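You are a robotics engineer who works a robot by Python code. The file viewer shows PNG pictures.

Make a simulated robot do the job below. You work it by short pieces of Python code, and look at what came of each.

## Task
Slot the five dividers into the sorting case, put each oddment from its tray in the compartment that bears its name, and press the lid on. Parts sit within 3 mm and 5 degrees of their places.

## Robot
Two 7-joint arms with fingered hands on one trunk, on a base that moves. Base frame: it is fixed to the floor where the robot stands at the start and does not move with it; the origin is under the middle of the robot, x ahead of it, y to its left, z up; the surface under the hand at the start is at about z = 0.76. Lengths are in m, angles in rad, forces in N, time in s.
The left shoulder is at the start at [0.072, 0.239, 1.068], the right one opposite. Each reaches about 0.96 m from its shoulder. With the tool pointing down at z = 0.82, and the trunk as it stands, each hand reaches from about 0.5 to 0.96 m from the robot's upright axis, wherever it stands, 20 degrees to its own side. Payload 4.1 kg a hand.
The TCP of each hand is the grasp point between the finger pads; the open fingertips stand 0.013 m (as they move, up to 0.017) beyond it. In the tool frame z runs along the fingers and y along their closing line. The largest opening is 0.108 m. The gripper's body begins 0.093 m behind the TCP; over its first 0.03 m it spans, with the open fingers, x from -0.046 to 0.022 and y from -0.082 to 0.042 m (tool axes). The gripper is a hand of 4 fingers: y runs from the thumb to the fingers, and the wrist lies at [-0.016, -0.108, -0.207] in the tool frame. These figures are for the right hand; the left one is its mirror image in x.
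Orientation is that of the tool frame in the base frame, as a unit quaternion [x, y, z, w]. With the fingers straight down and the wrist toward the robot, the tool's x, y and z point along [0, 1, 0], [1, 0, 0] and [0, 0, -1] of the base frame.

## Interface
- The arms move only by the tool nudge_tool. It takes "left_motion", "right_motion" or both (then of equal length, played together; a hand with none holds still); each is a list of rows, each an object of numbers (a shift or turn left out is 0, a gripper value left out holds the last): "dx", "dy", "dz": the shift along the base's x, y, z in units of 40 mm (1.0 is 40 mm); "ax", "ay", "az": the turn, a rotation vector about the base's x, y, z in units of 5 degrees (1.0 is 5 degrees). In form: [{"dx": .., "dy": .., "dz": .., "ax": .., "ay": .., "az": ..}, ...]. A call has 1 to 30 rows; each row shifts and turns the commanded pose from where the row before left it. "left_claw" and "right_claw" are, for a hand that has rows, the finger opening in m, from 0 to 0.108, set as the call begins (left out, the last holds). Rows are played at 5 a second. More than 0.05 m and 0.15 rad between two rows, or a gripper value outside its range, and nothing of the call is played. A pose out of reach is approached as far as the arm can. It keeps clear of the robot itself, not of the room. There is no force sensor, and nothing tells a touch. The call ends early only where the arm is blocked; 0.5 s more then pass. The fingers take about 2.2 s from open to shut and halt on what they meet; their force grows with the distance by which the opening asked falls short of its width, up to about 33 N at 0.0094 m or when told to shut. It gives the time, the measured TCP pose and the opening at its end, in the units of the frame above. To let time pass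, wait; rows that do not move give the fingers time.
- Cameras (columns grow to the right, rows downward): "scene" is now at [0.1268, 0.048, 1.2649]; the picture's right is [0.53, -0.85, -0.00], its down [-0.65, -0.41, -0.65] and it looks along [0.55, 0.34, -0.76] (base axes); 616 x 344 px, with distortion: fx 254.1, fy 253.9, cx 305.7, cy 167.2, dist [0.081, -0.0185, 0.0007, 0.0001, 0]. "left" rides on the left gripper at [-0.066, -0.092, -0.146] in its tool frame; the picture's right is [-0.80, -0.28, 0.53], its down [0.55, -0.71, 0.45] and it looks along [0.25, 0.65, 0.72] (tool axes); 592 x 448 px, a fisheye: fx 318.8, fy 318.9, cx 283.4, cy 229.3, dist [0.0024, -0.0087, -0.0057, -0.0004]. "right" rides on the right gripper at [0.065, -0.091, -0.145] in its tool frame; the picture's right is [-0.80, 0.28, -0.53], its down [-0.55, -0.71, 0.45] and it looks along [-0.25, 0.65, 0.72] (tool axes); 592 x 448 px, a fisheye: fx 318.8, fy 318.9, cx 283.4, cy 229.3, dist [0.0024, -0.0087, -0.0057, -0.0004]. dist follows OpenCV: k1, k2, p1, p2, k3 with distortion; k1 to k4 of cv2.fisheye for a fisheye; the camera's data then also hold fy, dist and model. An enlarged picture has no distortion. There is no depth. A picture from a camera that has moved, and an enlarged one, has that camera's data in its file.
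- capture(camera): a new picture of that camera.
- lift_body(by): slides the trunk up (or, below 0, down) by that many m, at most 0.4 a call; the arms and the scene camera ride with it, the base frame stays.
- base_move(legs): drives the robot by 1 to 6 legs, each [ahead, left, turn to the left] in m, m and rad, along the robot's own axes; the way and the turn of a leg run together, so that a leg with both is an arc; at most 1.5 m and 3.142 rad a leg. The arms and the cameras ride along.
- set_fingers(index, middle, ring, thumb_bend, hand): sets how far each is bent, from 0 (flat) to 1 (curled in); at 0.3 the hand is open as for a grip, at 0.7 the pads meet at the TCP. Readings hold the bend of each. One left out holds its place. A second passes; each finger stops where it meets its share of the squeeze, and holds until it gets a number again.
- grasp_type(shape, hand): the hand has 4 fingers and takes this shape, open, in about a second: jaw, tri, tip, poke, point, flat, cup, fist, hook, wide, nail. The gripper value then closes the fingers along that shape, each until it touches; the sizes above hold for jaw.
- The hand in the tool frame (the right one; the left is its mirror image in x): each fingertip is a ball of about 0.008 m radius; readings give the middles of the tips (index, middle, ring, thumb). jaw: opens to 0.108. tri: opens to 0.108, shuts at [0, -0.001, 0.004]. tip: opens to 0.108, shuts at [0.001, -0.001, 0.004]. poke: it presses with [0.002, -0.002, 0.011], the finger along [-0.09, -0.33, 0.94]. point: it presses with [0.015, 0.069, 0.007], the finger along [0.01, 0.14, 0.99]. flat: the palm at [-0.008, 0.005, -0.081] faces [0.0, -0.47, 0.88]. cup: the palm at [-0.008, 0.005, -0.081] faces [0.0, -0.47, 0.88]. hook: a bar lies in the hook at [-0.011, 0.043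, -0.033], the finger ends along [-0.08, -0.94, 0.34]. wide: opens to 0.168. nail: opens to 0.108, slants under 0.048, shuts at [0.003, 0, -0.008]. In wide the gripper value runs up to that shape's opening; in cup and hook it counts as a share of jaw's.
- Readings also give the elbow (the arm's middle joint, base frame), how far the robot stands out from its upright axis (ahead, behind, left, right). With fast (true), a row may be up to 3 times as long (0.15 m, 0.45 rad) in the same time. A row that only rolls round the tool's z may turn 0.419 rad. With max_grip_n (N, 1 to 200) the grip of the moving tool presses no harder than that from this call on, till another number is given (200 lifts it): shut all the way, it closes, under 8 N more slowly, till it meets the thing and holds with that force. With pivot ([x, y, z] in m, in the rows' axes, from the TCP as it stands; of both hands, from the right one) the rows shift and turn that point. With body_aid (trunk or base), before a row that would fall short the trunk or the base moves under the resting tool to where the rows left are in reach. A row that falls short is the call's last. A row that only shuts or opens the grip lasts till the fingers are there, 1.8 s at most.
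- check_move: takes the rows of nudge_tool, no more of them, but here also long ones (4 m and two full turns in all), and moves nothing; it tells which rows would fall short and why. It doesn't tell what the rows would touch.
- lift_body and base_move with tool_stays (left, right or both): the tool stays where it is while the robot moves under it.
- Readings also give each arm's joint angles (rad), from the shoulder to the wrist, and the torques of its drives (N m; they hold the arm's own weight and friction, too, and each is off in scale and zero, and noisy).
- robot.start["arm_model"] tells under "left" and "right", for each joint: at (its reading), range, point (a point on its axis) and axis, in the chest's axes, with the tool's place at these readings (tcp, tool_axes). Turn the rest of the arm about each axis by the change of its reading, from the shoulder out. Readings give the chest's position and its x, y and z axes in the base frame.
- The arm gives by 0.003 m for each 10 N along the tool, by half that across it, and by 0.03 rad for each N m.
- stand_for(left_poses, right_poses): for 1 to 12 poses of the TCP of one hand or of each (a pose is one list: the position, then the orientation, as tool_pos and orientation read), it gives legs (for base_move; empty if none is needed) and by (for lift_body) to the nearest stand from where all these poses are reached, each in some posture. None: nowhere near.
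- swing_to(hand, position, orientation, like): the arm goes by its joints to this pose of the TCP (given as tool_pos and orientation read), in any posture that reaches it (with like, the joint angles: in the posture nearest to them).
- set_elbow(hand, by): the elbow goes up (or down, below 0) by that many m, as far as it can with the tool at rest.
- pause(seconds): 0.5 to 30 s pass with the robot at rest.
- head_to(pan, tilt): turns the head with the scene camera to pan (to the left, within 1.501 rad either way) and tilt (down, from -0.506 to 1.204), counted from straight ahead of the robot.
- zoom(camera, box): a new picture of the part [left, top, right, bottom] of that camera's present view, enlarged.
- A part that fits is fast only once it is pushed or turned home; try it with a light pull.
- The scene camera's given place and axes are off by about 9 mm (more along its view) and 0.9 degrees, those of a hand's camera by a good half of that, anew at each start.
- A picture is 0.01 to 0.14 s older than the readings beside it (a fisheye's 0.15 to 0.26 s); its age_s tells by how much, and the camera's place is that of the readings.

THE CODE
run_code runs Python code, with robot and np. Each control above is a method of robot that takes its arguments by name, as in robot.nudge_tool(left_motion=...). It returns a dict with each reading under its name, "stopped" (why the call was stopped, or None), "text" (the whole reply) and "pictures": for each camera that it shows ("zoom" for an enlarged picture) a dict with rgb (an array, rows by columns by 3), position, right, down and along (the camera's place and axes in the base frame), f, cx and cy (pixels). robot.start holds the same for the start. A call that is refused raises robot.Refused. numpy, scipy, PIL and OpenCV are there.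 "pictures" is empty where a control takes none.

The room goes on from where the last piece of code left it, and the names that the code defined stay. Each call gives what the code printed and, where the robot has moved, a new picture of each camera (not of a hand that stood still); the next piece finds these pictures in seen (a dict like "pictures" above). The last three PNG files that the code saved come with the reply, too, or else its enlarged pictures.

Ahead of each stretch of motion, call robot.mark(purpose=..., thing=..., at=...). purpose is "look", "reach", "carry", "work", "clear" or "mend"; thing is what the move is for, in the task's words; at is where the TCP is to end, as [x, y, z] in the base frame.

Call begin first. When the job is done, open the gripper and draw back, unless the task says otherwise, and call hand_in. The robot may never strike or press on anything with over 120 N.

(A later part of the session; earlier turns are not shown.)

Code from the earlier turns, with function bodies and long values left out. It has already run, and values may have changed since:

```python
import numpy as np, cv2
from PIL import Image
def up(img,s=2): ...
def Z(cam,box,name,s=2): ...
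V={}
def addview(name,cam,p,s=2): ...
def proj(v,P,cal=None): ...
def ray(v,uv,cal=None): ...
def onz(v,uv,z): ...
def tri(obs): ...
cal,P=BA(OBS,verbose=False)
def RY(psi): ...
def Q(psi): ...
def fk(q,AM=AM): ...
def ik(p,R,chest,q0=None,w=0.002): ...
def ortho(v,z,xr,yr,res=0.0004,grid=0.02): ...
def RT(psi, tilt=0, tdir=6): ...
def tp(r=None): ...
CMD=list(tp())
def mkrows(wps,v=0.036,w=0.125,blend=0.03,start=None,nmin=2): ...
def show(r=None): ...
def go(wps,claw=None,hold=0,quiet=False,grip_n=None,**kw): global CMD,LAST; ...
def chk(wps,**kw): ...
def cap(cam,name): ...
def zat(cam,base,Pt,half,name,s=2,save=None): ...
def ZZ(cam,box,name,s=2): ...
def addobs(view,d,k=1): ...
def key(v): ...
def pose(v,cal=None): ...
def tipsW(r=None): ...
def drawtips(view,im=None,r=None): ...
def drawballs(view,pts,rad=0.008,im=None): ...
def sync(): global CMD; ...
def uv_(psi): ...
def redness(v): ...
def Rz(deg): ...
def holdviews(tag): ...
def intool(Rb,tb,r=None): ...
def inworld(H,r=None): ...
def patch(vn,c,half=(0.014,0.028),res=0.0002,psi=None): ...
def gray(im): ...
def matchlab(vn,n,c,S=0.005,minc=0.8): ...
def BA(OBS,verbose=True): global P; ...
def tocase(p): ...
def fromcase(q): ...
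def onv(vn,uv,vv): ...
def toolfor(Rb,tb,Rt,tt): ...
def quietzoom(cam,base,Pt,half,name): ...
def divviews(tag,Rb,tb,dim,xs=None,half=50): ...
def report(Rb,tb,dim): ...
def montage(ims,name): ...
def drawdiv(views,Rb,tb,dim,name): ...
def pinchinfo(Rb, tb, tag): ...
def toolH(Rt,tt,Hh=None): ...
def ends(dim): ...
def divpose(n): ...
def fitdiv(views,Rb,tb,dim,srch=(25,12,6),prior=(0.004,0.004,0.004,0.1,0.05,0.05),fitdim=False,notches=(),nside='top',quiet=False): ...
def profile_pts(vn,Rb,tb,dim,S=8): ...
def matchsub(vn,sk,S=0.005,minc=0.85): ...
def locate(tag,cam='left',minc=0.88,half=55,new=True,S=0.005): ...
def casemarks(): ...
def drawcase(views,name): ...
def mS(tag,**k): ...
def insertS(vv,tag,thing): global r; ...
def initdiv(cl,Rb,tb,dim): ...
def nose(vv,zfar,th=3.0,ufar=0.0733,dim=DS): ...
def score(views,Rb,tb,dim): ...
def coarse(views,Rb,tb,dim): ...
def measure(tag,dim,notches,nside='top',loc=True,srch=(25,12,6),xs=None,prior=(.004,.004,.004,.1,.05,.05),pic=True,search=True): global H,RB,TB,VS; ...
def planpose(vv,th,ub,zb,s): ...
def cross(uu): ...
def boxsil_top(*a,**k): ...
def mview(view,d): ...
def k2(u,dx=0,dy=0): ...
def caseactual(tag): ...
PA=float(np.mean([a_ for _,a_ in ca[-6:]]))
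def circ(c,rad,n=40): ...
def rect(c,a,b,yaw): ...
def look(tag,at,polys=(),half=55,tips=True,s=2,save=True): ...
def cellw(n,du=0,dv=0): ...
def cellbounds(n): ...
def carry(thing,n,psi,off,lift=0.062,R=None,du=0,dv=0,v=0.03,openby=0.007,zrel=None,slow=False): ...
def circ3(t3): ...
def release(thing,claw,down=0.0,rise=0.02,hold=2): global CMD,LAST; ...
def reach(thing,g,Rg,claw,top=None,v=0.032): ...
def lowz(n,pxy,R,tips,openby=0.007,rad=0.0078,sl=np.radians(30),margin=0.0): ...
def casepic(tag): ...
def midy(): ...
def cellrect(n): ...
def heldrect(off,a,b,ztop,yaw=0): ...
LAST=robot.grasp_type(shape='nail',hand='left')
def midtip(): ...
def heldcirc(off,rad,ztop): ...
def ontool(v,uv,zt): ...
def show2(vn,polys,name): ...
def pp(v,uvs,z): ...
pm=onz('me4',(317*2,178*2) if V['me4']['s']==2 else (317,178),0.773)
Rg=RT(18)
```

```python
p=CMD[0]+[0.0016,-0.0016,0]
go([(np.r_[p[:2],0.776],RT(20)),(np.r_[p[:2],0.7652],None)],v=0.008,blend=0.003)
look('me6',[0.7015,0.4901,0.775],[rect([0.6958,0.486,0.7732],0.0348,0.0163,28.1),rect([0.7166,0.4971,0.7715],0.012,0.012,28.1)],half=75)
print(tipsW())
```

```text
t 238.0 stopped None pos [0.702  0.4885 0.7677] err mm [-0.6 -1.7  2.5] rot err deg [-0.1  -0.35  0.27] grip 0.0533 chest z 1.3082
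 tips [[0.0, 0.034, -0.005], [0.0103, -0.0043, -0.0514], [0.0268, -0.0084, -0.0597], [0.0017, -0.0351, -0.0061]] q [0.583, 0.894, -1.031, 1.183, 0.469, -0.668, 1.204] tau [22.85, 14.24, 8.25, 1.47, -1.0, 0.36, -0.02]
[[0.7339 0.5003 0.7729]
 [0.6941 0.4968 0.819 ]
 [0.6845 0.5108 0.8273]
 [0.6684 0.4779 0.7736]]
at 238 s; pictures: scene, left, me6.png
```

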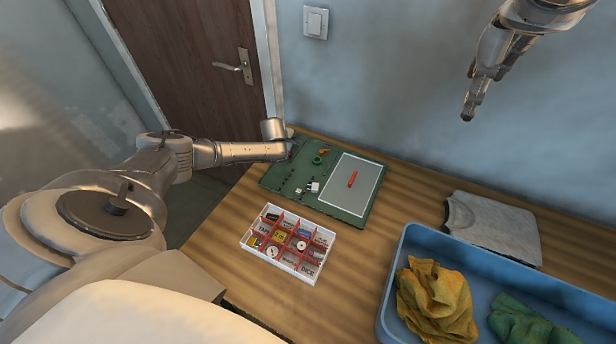

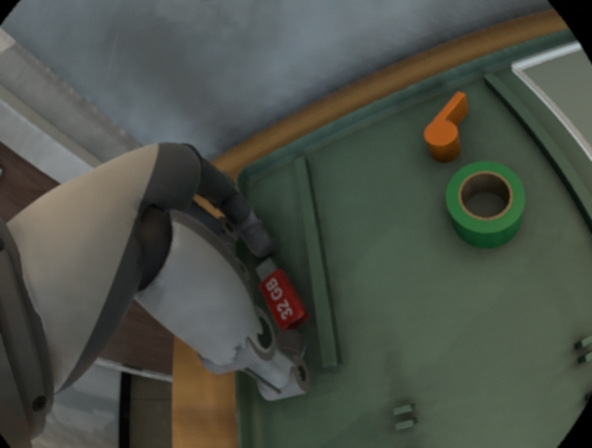

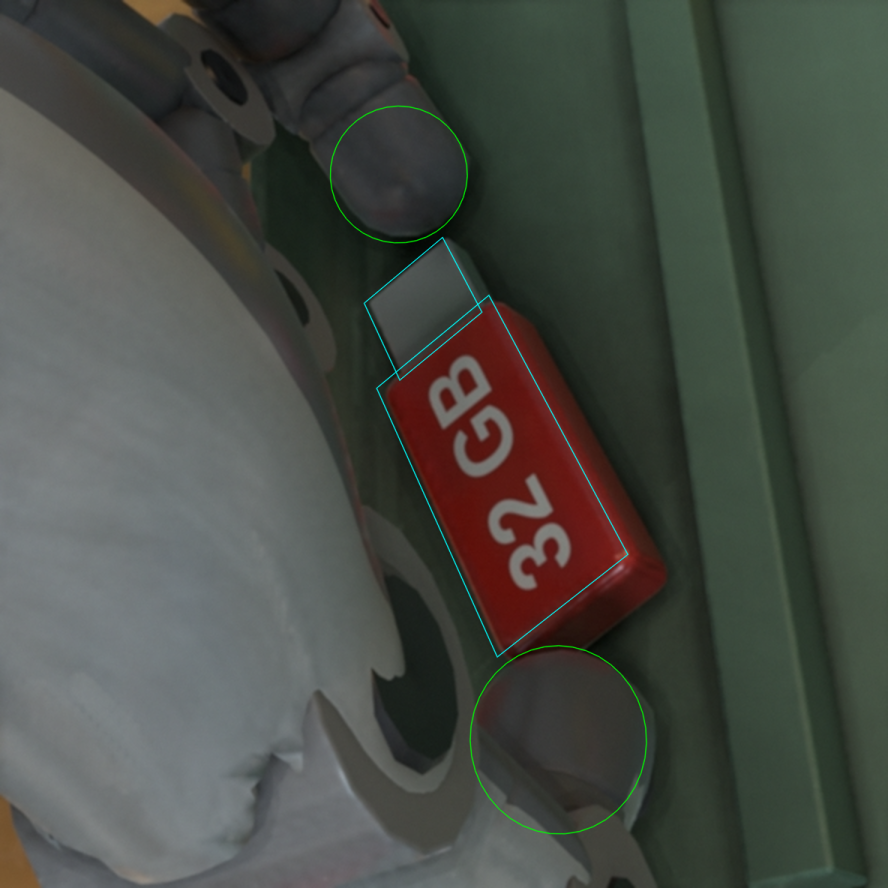

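```python
robot.mark(purpose='reach',thing='memory stick',at=[0.7015,0.4895,0.765])
go([(CMD[0]+[-0.0003,0.0005,-0.003],RT(22))],nmin=1,claw=0.0,hold=4,grip_n=5)
look('me7',[0.7015,0.4901,0.775],[rect([0.6958,0.486,0.7732],0.0348,0.0163,28.1),rect([0.7166,0.4971,0.7715],0.012,0.012,28.1)],half=65)
print(tipsW())
```

```text
t 239.4 stopped None pos [0.7014 0.4894 0.7654] err mm [-0.9 -1.3  3.2] rot err deg [ 0.25 -0.03  0.33] grip 0.043 chest z 1.3081
 tips [[-0.0013, 0.0274, -0.0087], [0.0096, -0.0039, -0.0587], [0.027, -0.0082, -0.0665], [0.0009, -0.0307, -0.0089]] q [0.581, 0.881, -1.023, 1.171, 0.45, -0.695, 1.232] tau [21.32, 13.52, 7.81, 2.0, -0.72, 0.32, -0.08]
[[0.7272 0.4986 0.7742]
 [0.6941 0.4965 0.8241]
 [0.6835 0.511  0.832 ]
 [0.6727 0.4785 0.7742]]
at 239 s; pictures: scene, left, me7.png
```

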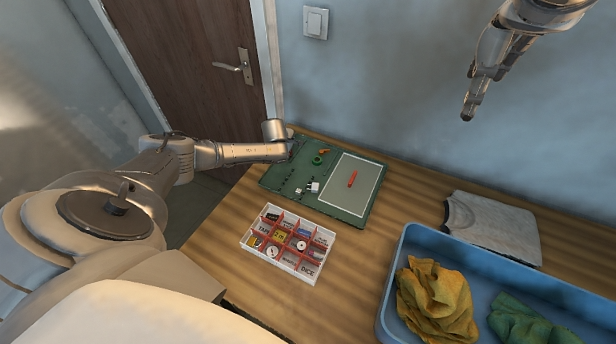

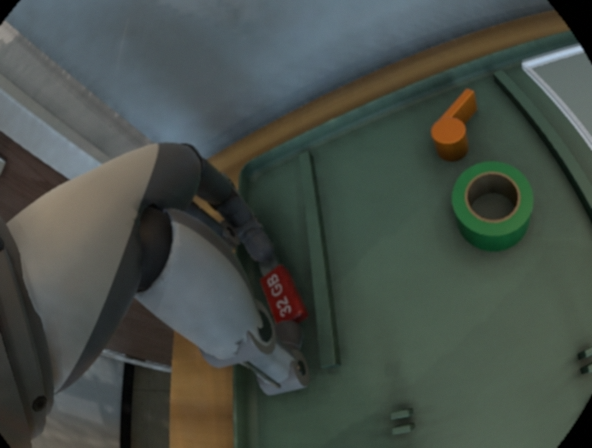

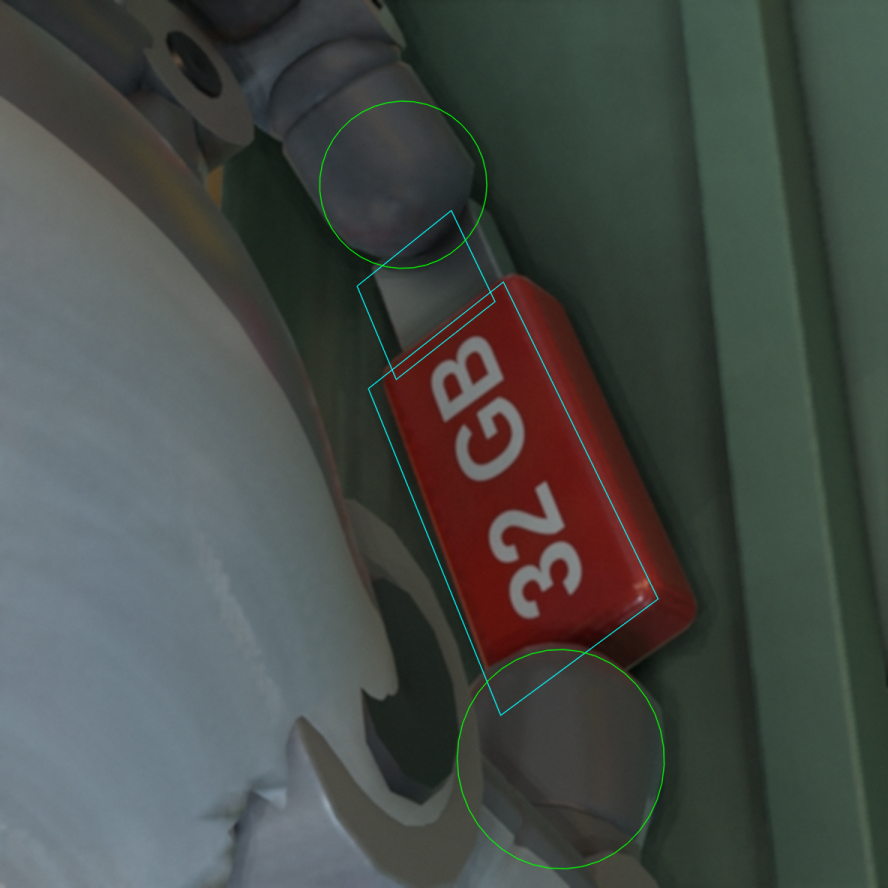

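```python
robot.mark(purpose='carry',thing='memory stick',at=[float(x) for x in cellw('mem')])
go([(CMD[0]+[0,0,0.016],None)],v=0.0055)
look('me8',tp()[0]+[0,0,0.005],[rect([0.6958,0.486,0.7732],0.0348,0.0163,28.1)],half=65)
print(tipsW())
```

```text
t 240.7 stopped None pos [0.7013 0.489  0.7794] err mm [-1.  -1.7  1.2] rot err deg [0.32 0.06 0.33] grip 0.0409 chest z 1.3071
 tips [[-0.0009, 0.0269, -0.0077], [0.0105, -0.0034, -0.0621], [0.0268, -0.0054, -0.0689], [0.0013, -0.0293, -0.0095]] q [0.583, 0.908, -1.014, 1.222, 0.464, -0.726, 1.229] tau [24.57, 15.54, 9.51, 3.2, -1.15, 0.52, -0.03]
[[0.7265 0.4983 0.7871]
 [0.6942 0.4971 0.8416]
 [0.6862 0.5114 0.8484]
 [0.6737 0.479  0.7889]]
at 241 s; pictures: scene, left, me8.png
```

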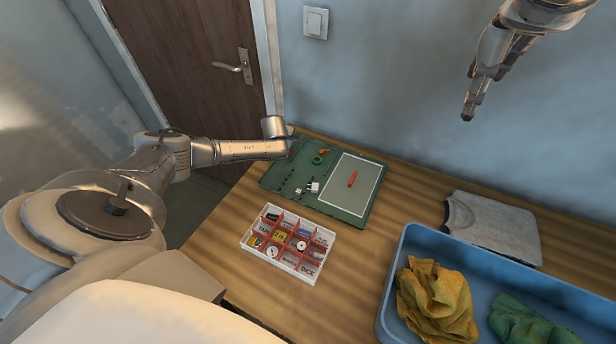

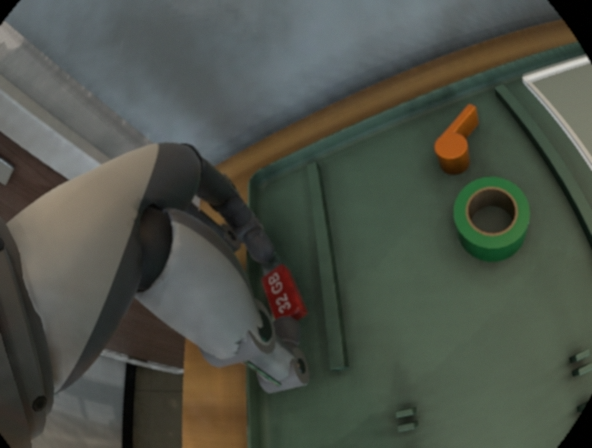

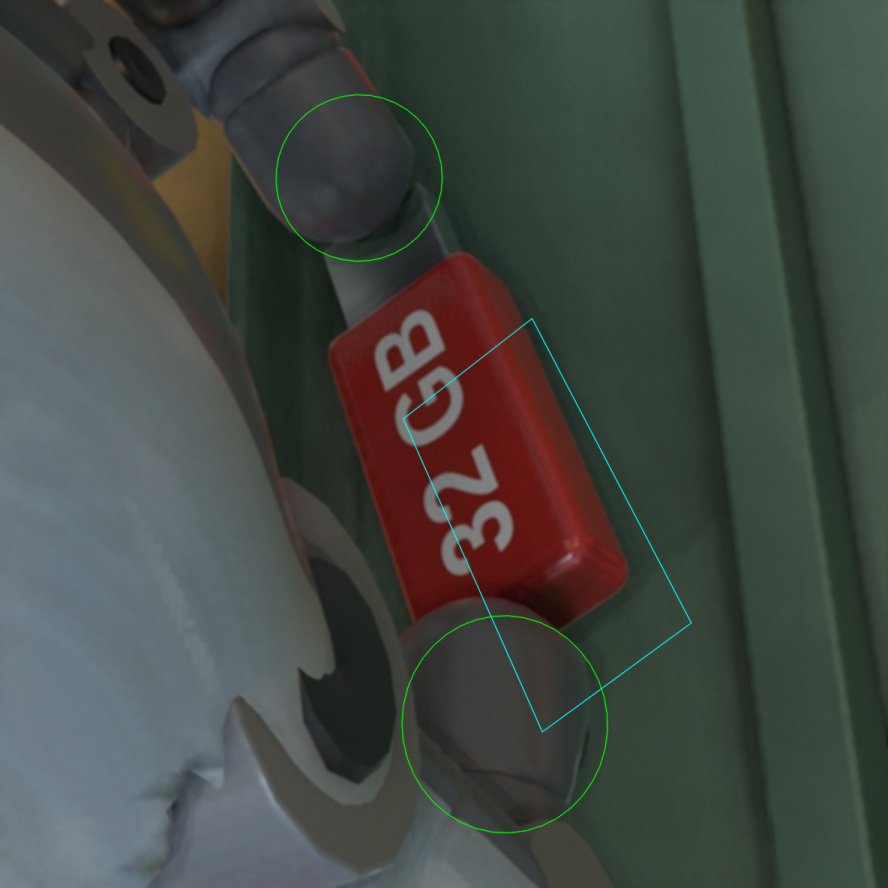

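```python
f=4/3
for zt in (-0.0075,-0.009):
    a=np.array([ontool('me8z',np.array(uv)*f,zt) for uv in [(328,345),(463,250),(580,540)]]); print(a.round(4), np.degrees(np.arctan2(*(a[1]-a[2])[:2])))
for psi in (57,65,-56,-70):
    R=RT(psi); pT=cellw('mem'); 
    rows,_=mkrows([(CMD[0]+[0,0,0.03],None),(np.r_[pT[:2],0.825],R),(pT,None)],v=0.024,w=0.1); t=robot.check_move(left_motion=rows)['text']; print(psi,len(rows),t.split('\n')[0])
```

```text
[[ 0.0076  0.0123 -0.0075]
 [-0.0083  0.0128 -0.0075]
 [-0.0092 -0.0182 -0.0075]] 1.5138799148901503
[[ 0.0068  0.0111 -0.009 ]
 [-0.0089  0.0117 -0.009 ]
 [-0.0097 -0.019  -0.009 ]] 1.5138799148901627
57 19 every row is in reach
65 19 every row is in reach
-56 19 every row is in reach
-70 21 every row is in reach
at 241 s; pictures: scene
```

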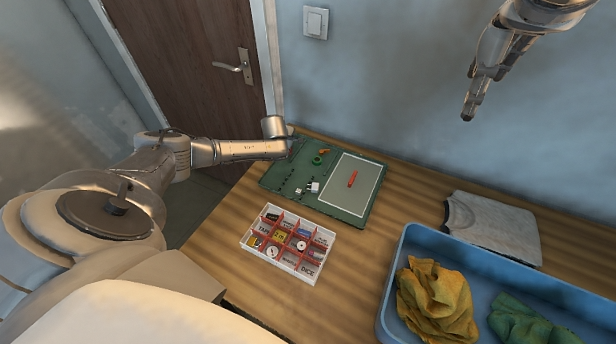

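```python
R=RT(61); pT=cellw('mem',0.0005,0.001)-R@np.array([-0.001,0.0005,0]); pT[2]=0.8015
robot.mark(purpose='carry',thing='memory stick',at=[float(x) for x in pT])
wp=[(CMD[0]+[0,0,0.026],None),(np.r_[pT[:2],0.822],R),(pT,None)]
go(wp,v=0.024,w=0.1,blend=0.014)
look('me9',cellw('mem'),[cellrect('mem'),heldrect((-0.001,0.0005),0.016,0.047,-0.008,-1.5)],half=70)
print('centre',tp()[0]+tp()[1]@np.array([-0.001,0.0005,0]),cellw('mem'))
```

```text
t 244.8 stopped None pos [0.4266 0.3035 0.8033] err mm [-1.4 -1.   1.8] rot err deg [-0.02  0.36  0.51] grip 0.0407 chest z 1.3084
 tips [[-0.0009, 0.0269, -0.0077], [0.0105, -0.0034, -0.0621], [0.0268, -0.0054, -0.0689], [0.0013, -0.0293, -0.0095]] q [0.176, 0.766, -1.005, 2.119, 0.0, -1.894, 2.128] tau [13.9, 8.86, 6.74, 6.33, -1.69, -0.27, 0.07]
centre [0.4277 0.3035 0.8033] [0.4287 0.3034 0.8009]
at 245 s; pictures: scene, left, me9.png
```

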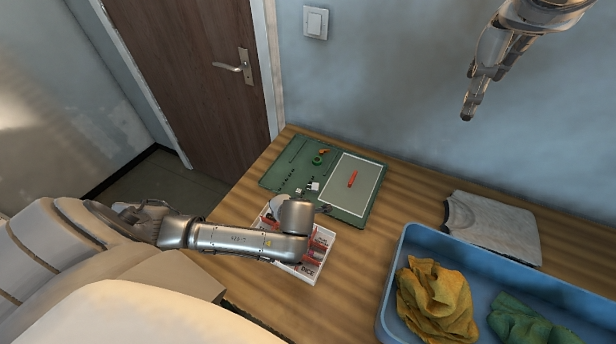

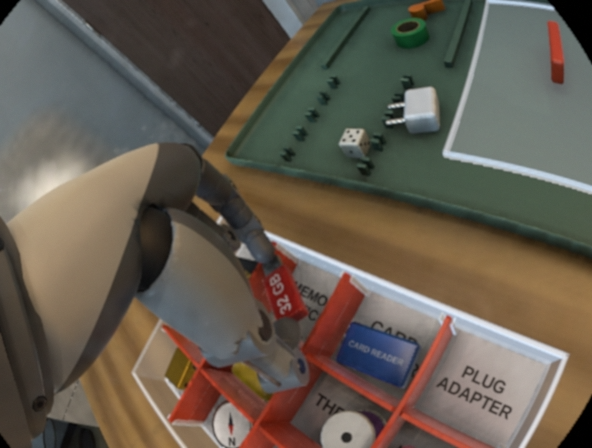

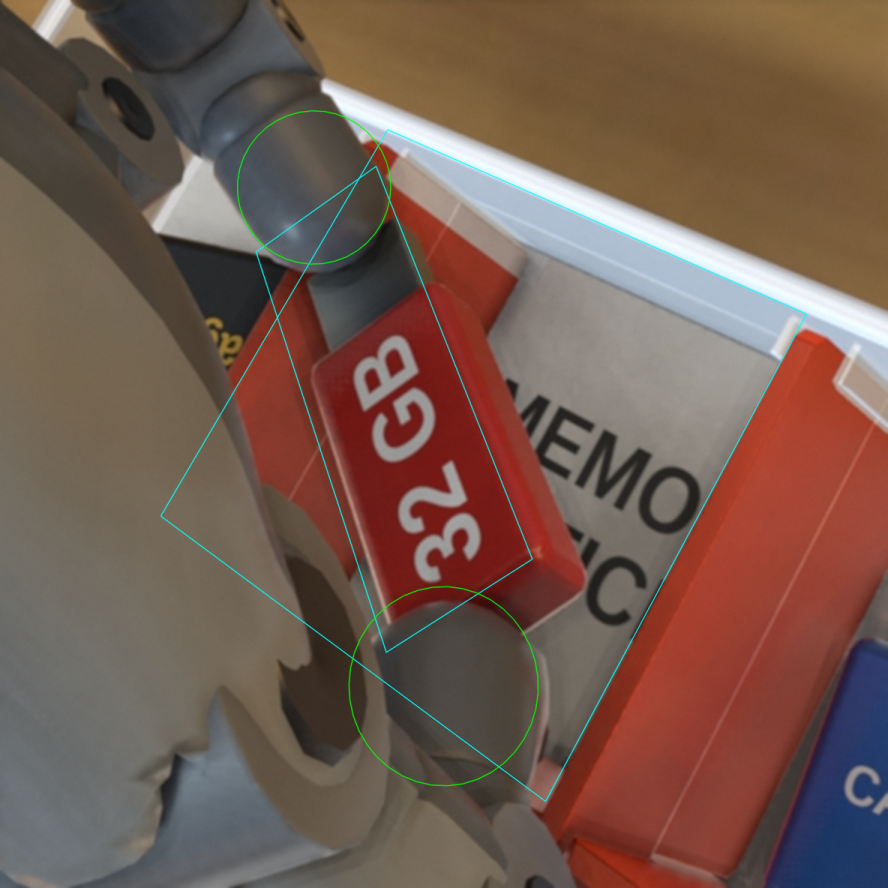

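```python
release('memory stick',0.053,down=0.0,rise=0.022)
look('me10',cellw('mem')-np.array([0,0,.02]),half=70,tips=False)
show()
for k,p_ in (('dice',P['dice']),('plug',[0.5999,0.3103,0.778])):
    quietzoom('left','me10',np.array(p_),45,'me10'+k)
show2('me10dice',[rect(P['dice'],0.018,0.018,8)],'a.png')
show2('me10plug',[rect([0.5999,0.3053,0.783],0.036,0.026,23)],'b.png')
```

```text
released, opening 0.0535
t 247.0 stopped None pos [0.4269 0.3023 0.8236] err mm [-1.1 -2.2  0.1] rot err deg [-0.08  0.14  0.18] grip 0.0535 chest z 1.3084
 tips [[-0.0002, 0.0338, -0.005], [0.0097, -0.004, -0.0518], [0.0271, -0.0071, -0.0591], [0.0021, -0.0349, -0.0062]] q [0.183, 0.773, -0.981, 2.175, 0.012, -1.944, 2.105] tau [13.27, 8.28, 6.96, 6.99, -1.6, -0.5, -0.01]
at 247 s; pictures: scene, left, me10.png, a.png, b.png
```

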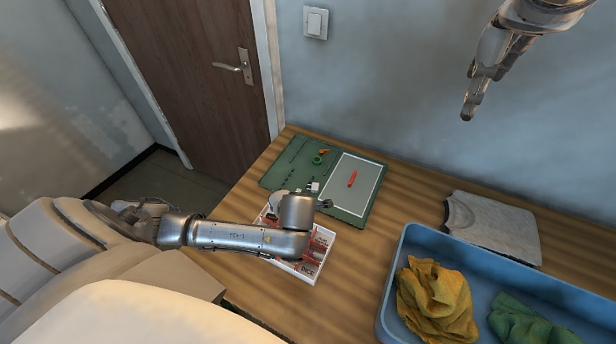

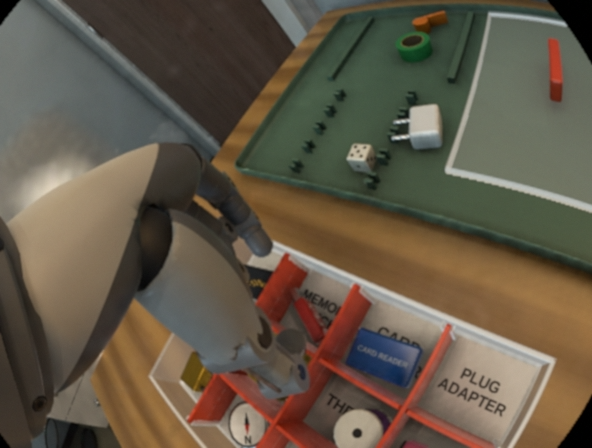

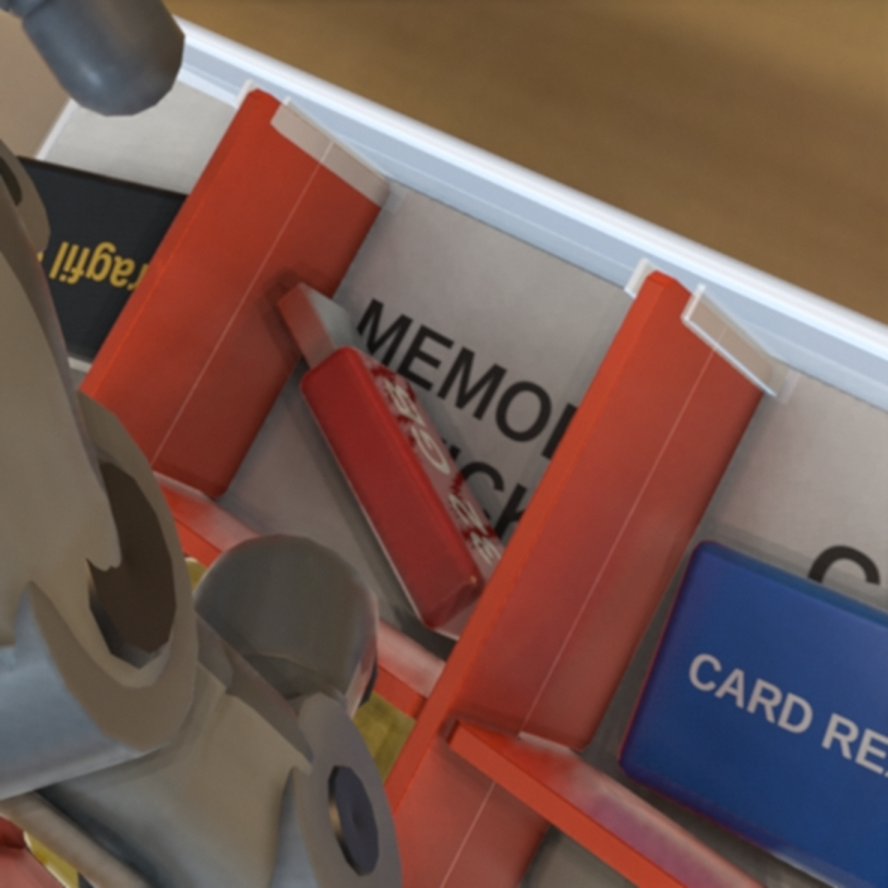

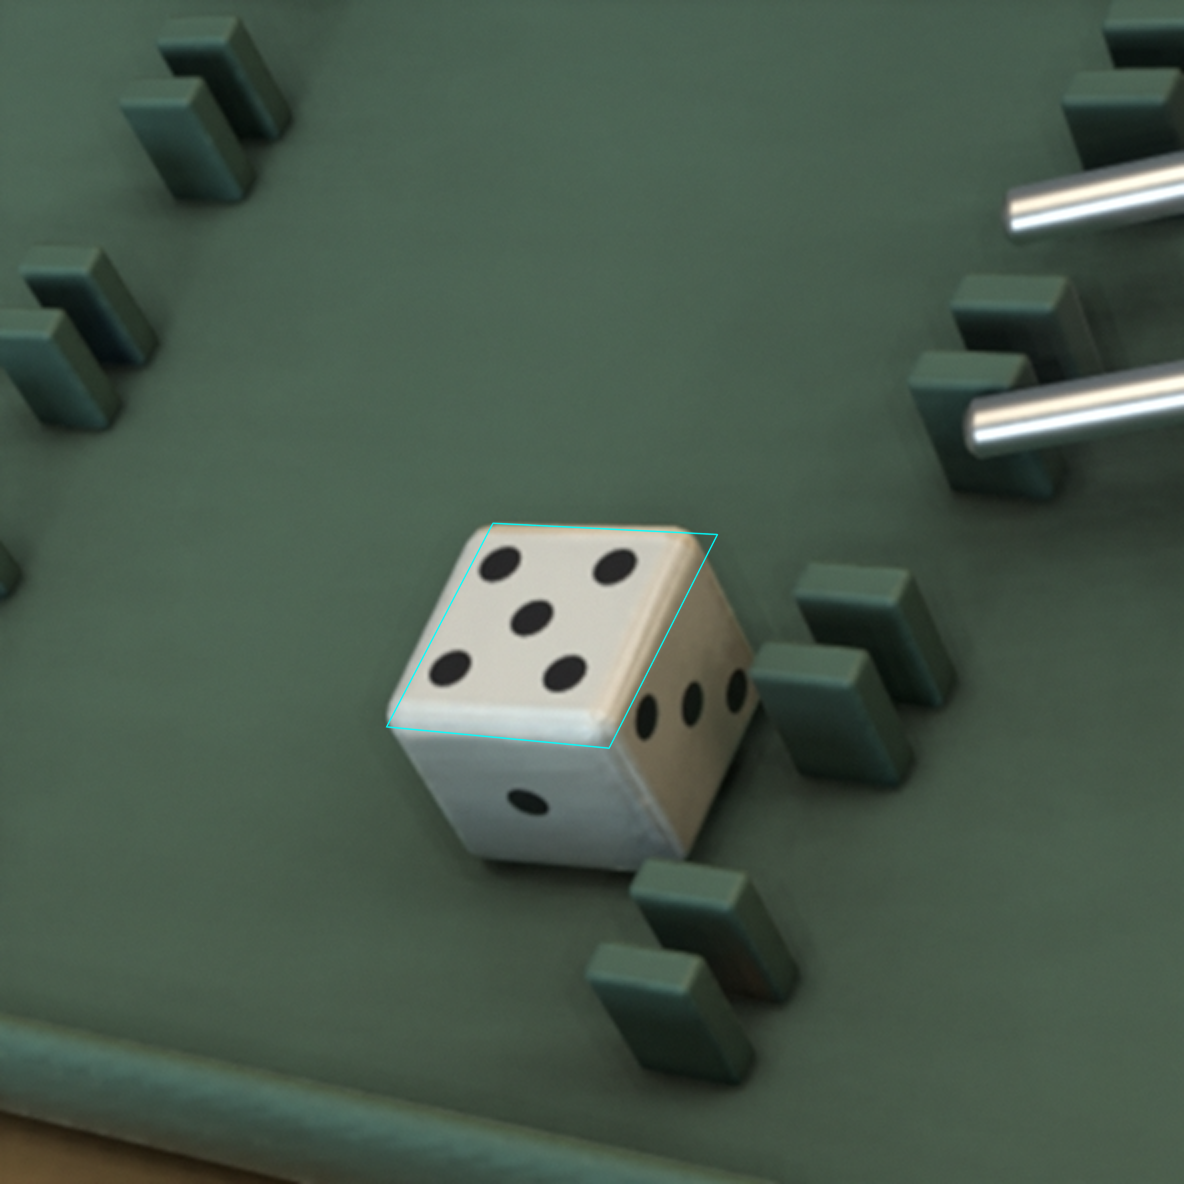

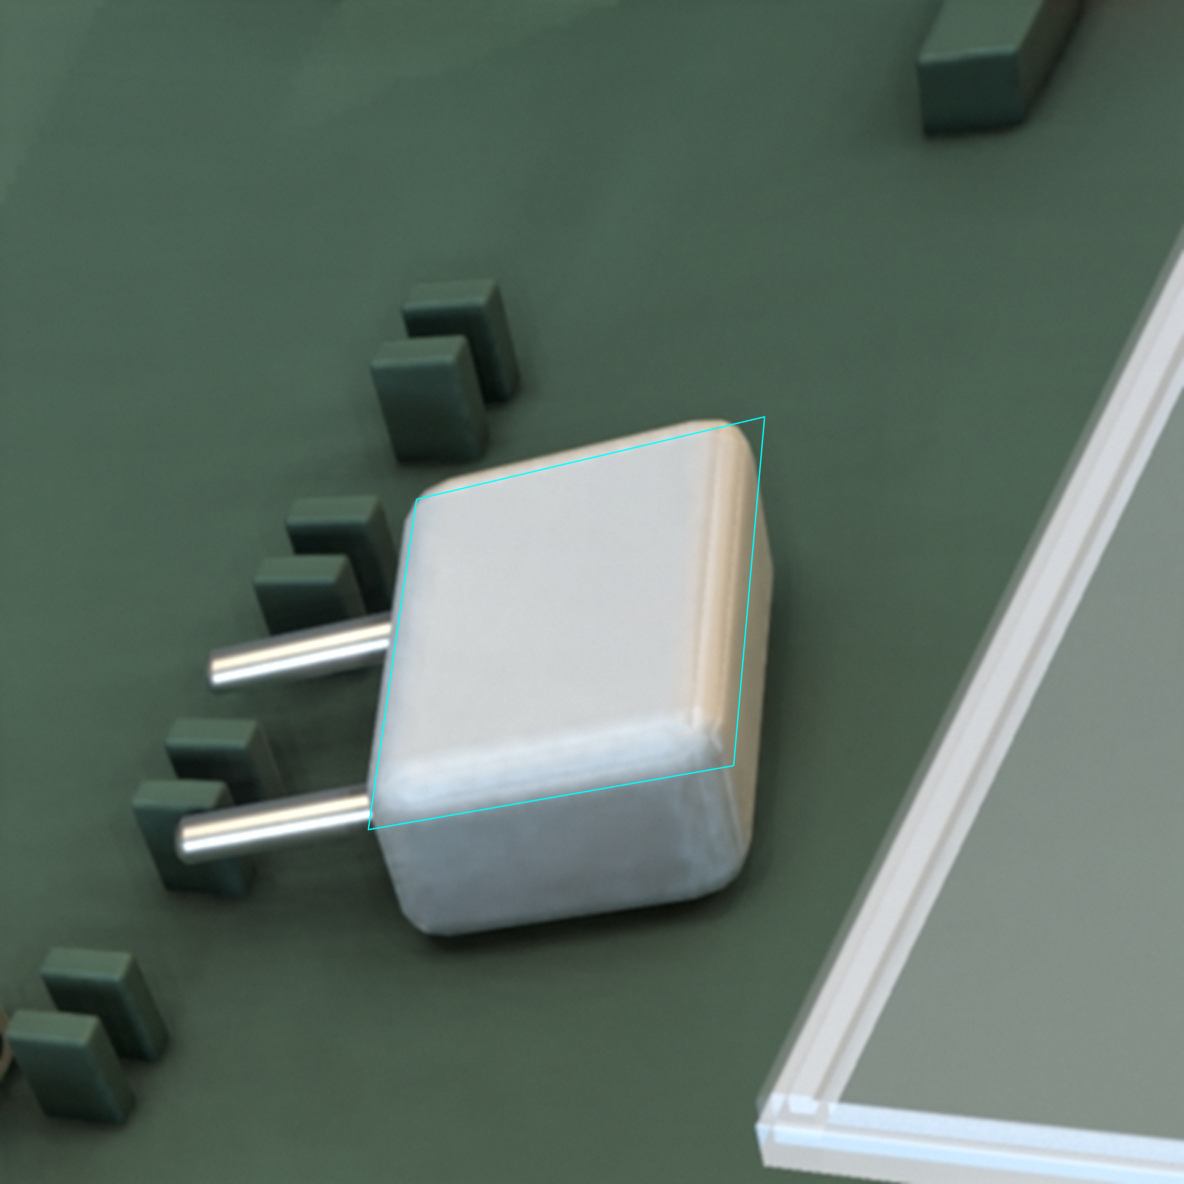

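```python
print('near rim',pp('me10dice',[(300,1075),(700,1165)],0.777))
dc=np.array([0.5533,0.3470,0.7824])
Rg=RT(8); g=np.r_[dc[:2]+[0.0007,0.0022],0.7672]
wp=[(np.r_[g[:2],0.824],Rg),(g,None)]
robot.mark(purpose='reach',thing='dice',at=[float(x) for x in g])
go(wp,v=0.028,blend=0.014,claw=0.029,grip_n=12)
look('di1',dc-[0,0,0.006],[rect(dc,0.018,0.018,8)],half=55)
print(tipsW())
```

```text
near rim [[0.5182, 0.3469], [0.5212, 0.315]]
t 249.8 stopped None pos [0.5529 0.347  0.771 ] err mm [-1.1 -2.2  3.8] rot err deg [0.06 0.25 0.03] grip 0.0282 chest z 1.308
 tips [[-0.0024, 0.0216, -0.0073], [0.0091, -0.004, -0.0508], [0.0266, -0.0069, -0.0592], [-0.0005, -0.0219, -0.0097]] q [0.351, 1.019, -1.098, 1.808, 0.103, -0.899, 1.456] tau [14.28, 12.26, 7.32, 3.67, -1.03, 0.27, 0.03]
[[0.5747 0.3476 0.7782]
 [0.5479 0.3554 0.8218]
 [0.5426 0.3723 0.8303]
 [0.5313 0.3434 0.7808]]
at 250 s; pictures: scene, left, di1.png
```

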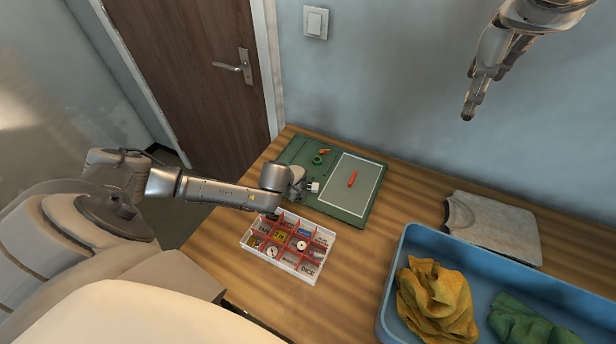

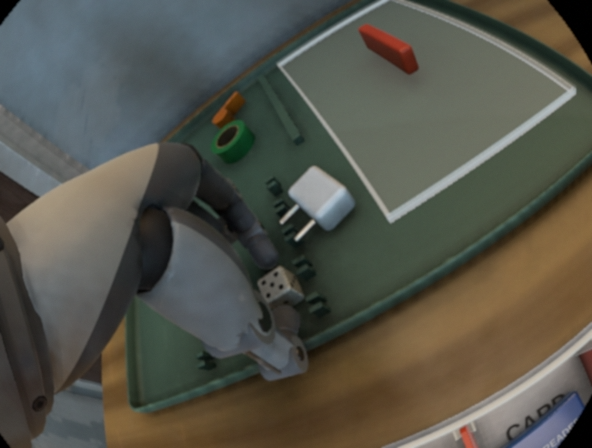

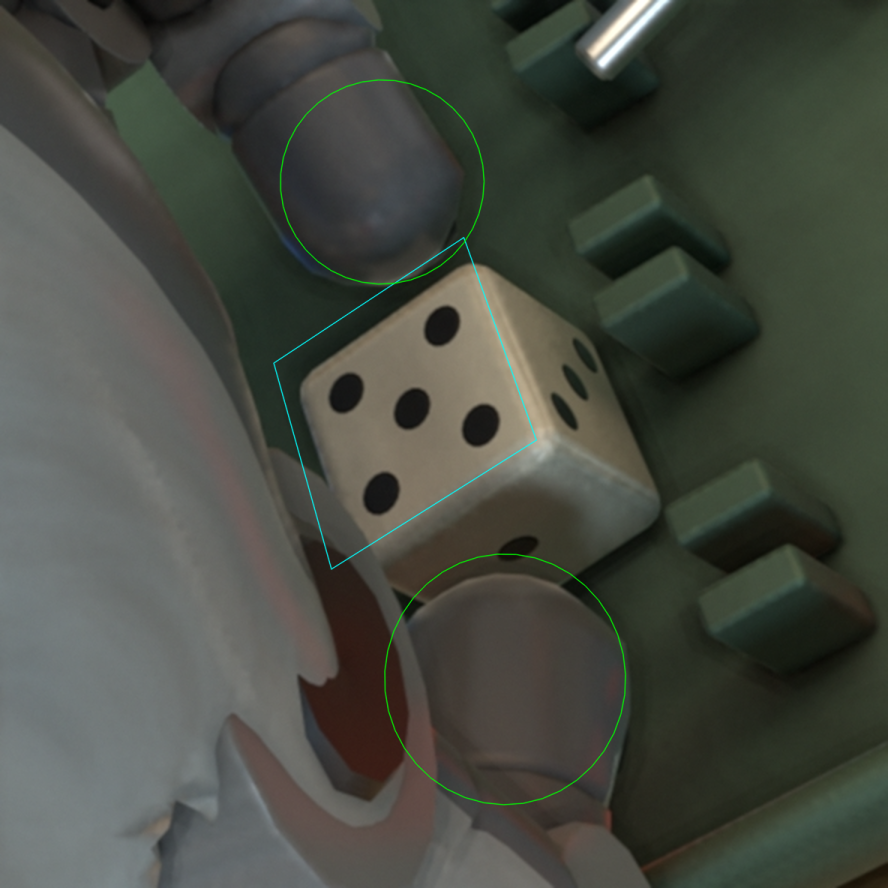

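```python
go([(CMD[0]+[0.0004,0.0006,0.0],None)],nmin=1,claw=0.0,hold=4,grip_n=6)
print(tipsW())
if 0.011<LAST['left_grip_width']<0.02:
    robot.mark(purpose='carry',thing='dice',at=[float(x) for x in cellw('dice')])
    go([(CMD[0]+[0,0,0.022],None)],v=0.008)
m=midtip()
look('di2',tp()[0]+[0,0,.005],[heldrect((m[0],m[1]),0.018,0.018,-0.012)],half=55)
```

```text
t 252.0 stopped None pos [0.5534 0.3472 0.7693] err mm [-1.  -2.6  2.1] rot err deg [0.06 0.25 0.19] grip 0.015 chest z 1.3079
 tips [[-0.0024, 0.0157, -0.0077], [0.0093, -0.0032, -0.063], [0.0267, -0.0058, -0.0695], [-0.0007, -0.0147, -0.0084]] q [0.347, 1.018, -1.098, 1.805, 0.098, -0.895, 1.457] tau [17.08, 13.76, 9.18, 4.51, -1.21, 0.36, 0.13]
[[0.5693 0.3471 0.7769]
 [0.5492 0.3559 0.8323]
 [0.5442 0.3727 0.8389]
 [0.539  0.3444 0.7778]]
t 253.5 stopped None pos [0.552  0.3483 0.7904] err mm [-2.4 -1.5  1.2] rot err deg [0.15 0.17 0.19] grip 0.0156 chest z 1.3089
 tips [[-0.0024, 0.0157, -0.0077], [0.0093, -0.0032, -0.063], [0.0277, -0.0051, -0.0706], [-0.0007, -0.0147, -0.0084]] q [0.367, 1.056, -1.101, 1.864, 0.124, -0.927, 1.463] tau [18.2, 15.16, 9.72, 4.56, -1.43, 0.18, 0.05]
at 253 s; pictures: scene, left, di2.png
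```

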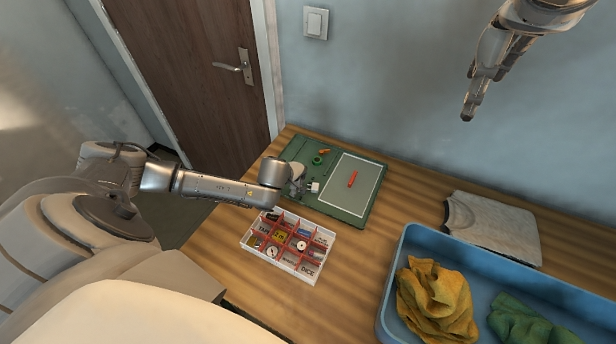

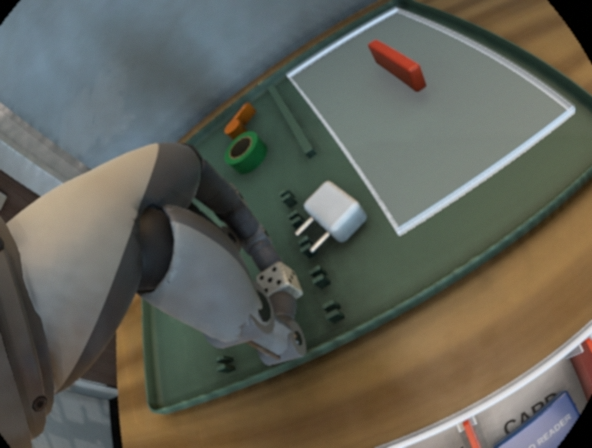

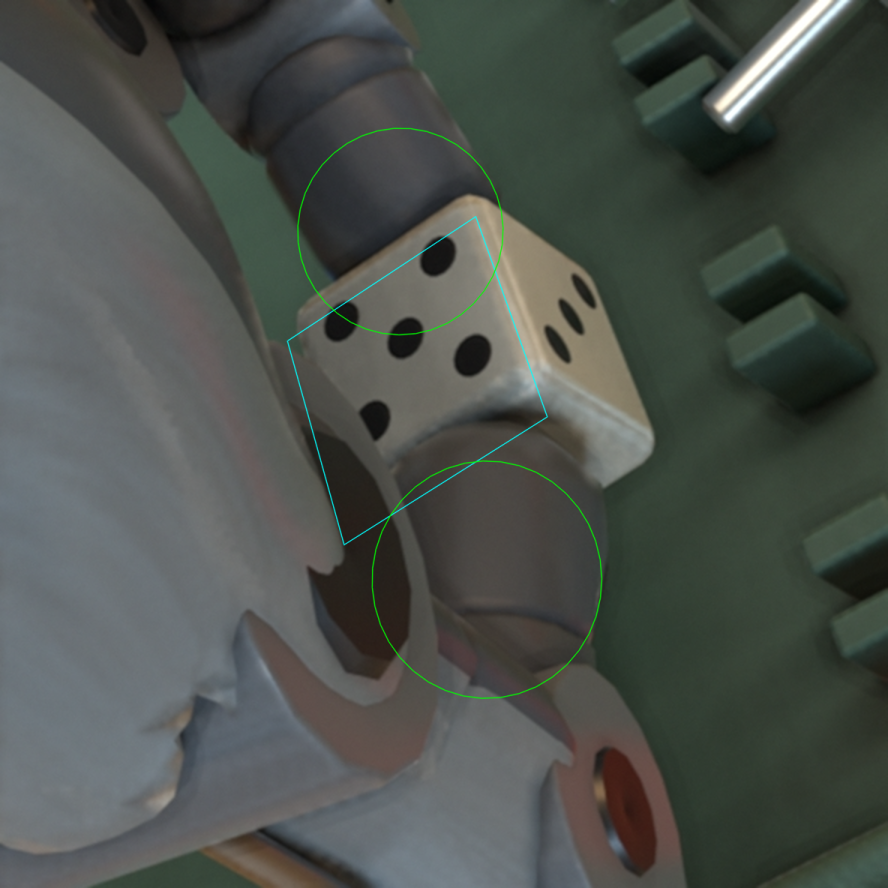

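```python
r=carry('dice','dice',PA,(-0.002,0.002),lift=0.042,zrel=0.7978,du=0.004,dv=0.002,v=0.03)
look('di3',cellw('dice'),[cellrect('dice')],half=70)
print('centre',tp()[0]+tp()[1]@np.array([-0.002,0.002,0]),cellw('dice'))
```

```text
to [0.3412 0.1779 0.7978] 14 every row is in reach
t 256.8 stopped None pos [0.3409 0.1772 0.7984] err mm [-0.3 -0.7  0.6] rot err deg [0.07 0.25 0.29] grip 0.0153 chest z 1.3089
 tips [[-0.0024, 0.0157, -0.0077], [0.0094, -0.0028, -0.0637], [0.0282, -0.0033, -0.0714], [-0.0007, -0.0147, -0.0084]] q [0.124, 0.827, -1.358, 2.271, -0.372, -1.471, 1.595] tau [7.45, 8.05, 4.16, 7.61, -1.58, 0.29, 0.03]
centre [0.3431 0.1754 0.7984] [0.3396 0.1737 0.8009]
at 257 s; pictures: scene, left, di3.png
```

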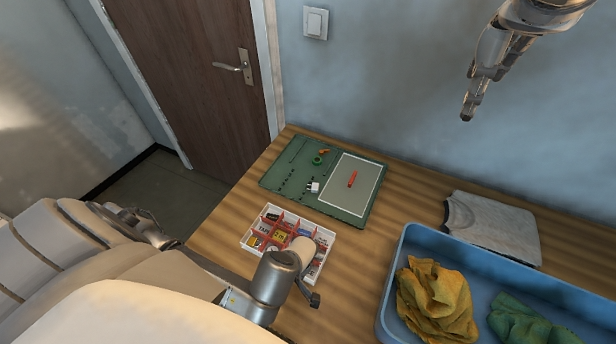

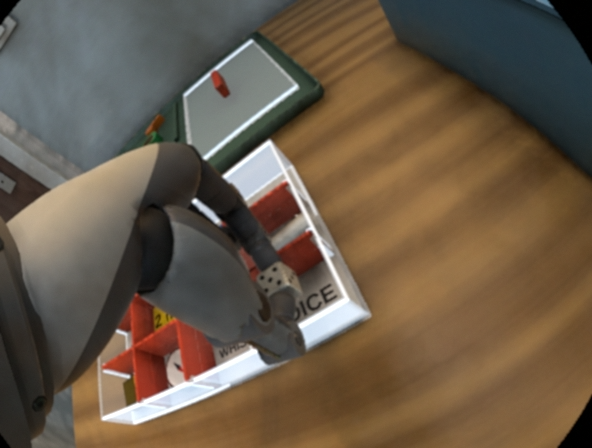

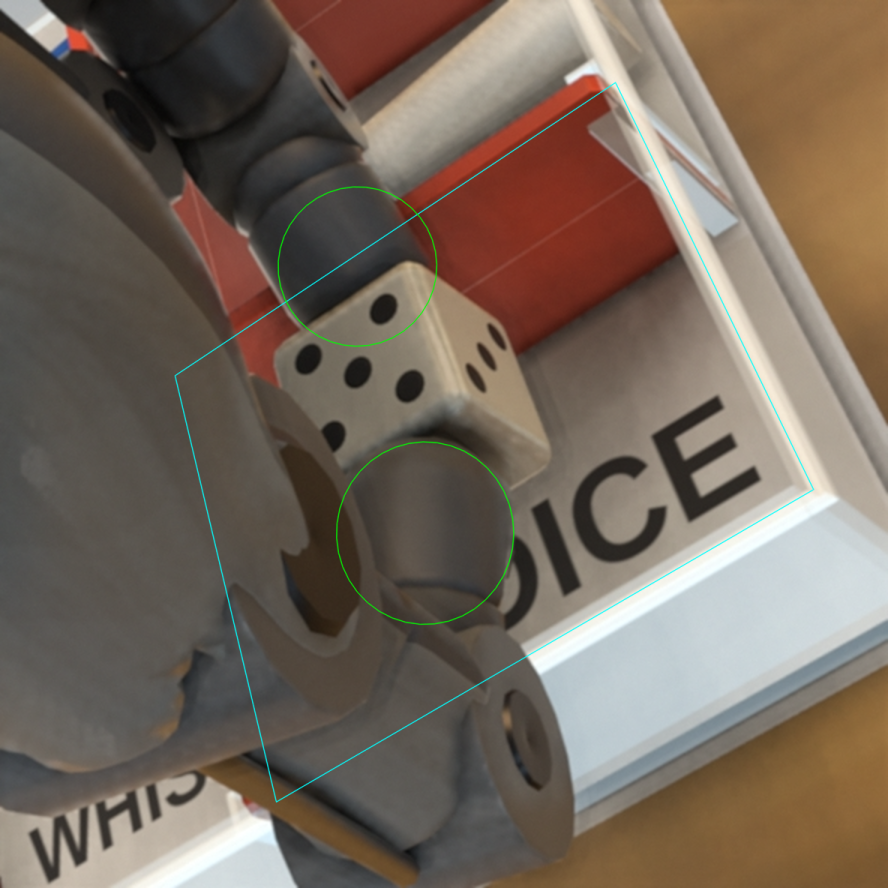

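```python
release('dice',0.024,down=-0.001,rise=0.024)
look('di4',cellw('dice')-np.array([0,0,.02]),half=70,tips=False)
show()
for k in ('lidfl','lidfr','lidnl','lidnr'): print(k,P[k])
print('lid corner now',pp('me10plug',[(757,1125)],0.778),pp('me10plug',[(765,1163)],0.765),pp('me10plug',[(1184,225)],0.778), pp('me10plug',[(1184,225)],0.766))
print('pegs',pp('me10plug',[(420,350),(450,292),(305,567),(335,507),(180,793),(212,730)],0.775))
```

```text
released, opening 0.0239
t 258.4 stopped None pos [0.3396 0.1778 0.8244] err mm [-1.6 -0.1  1.6] rot err deg [0.   0.   0.29] grip 0.0239 chest z 1.3083
 tips [[-0.0015, 0.0197, -0.0087], [0.0088, -0.0038, -0.0528], [0.027, -0.0084, -0.0594], [0.0, -0.0204, -0.0088]] q [0.141, 0.838, -1.356, 2.347, -0.356, -1.538, 1.574] tau [8.97, 7.33, 4.65, 8.51, -1.68, 0.08, 0.15]
lidfl [0.8184 0.3009 0.7697]
lidfr [0.8349 0.1387 0.7698]
lidnl [0.5665 0.2753 0.7673]
lidnr [0.5831 0.1125 0.7674]
lid corner now [[0.562, 0.2721]] [[0.5671, 0.2757]] [[0.6464, 0.2815]] [[0.6593, 0.2874]]
pegs [[0.6355, 0.339], [0.6423, 0.3398], [0.6104, 0.3362], [0.6172, 0.3371], [0.5851, 0.3339], [0.592, 0.3348]]
at 258 s; pictures: scene, left, di4.png
```

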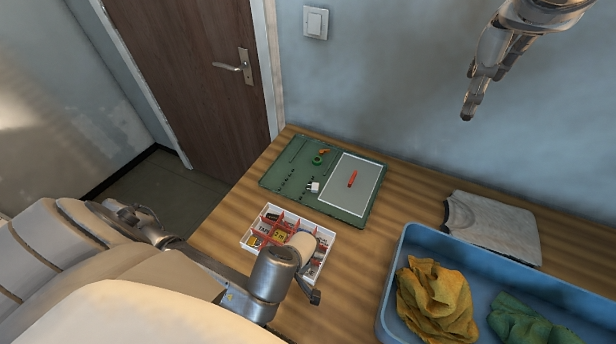

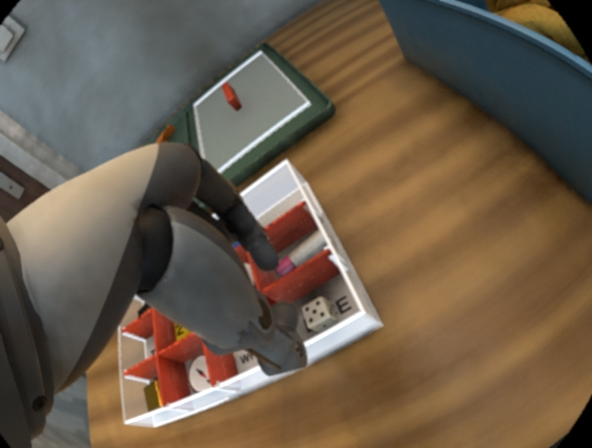

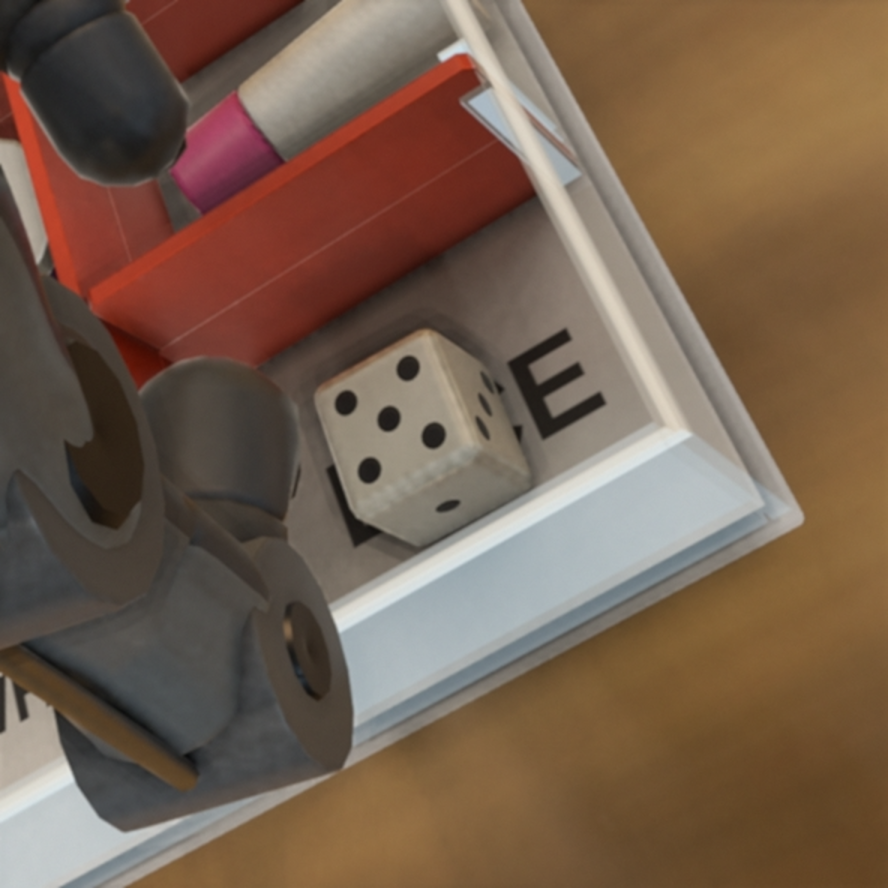

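```python
u23,v23=uv_(23)
pc=np.array([0.6003,0.3058,0.783])
Rg=RT(23); g=pc+0.002*v23+[0.001,0.002,0]; g[2]=0.7658
wp=[(np.r_[g[:2],0.826],Rg),(g,None)]
robot.mark(purpose='reach',thing='plug adapter',at=[float(x) for x in g])
go(wp,v=0.032,blend=0.016,claw=0.047,grip_n=12)
look('pl1',pc-[0,0,0.006],[rect(pc-[0,0,.002],0.036,0.026,23)],half=70)
print(tipsW())
quietzoom('left','pl1',np.array([0.6998,0.2068,0.785]),60,'pl1h')
quietzoom('left','pl1',np.array([0.567,0.2757,0.768]),30,'pl1c')
montage([V[k]['rgb'] for k in ('pl1h','pl1c') if k in V],'m1.png')
```

```text
t 261.5 stopped None pos [0.5976 0.3086 0.7657] err mm [-2.9 -1.  -0.1] rot err deg [-0.03  0.16  0.  ] grip 0.0454 chest z 1.3074
 tips [[0.0001, 0.0309, -0.0071], [0.0085, -0.0044, -0.0511], [0.027, -0.0084, -0.0594], [0.0015, -0.0318, -0.0093]] q [0.431, 0.817, -1.058, 1.695, 0.119, -1.159, 1.576] tau [20.91, 10.33, 9.47, 4.65, -1.63, 0.25, 0.03]
[[0.626  0.3208 0.7727]
 [0.5904 0.3147 0.8168]
 [0.5795 0.3302 0.8251]
 [0.5678 0.2976 0.7751]]
at 262 s; pictures: scene, left, pl1.png, m1.png
```

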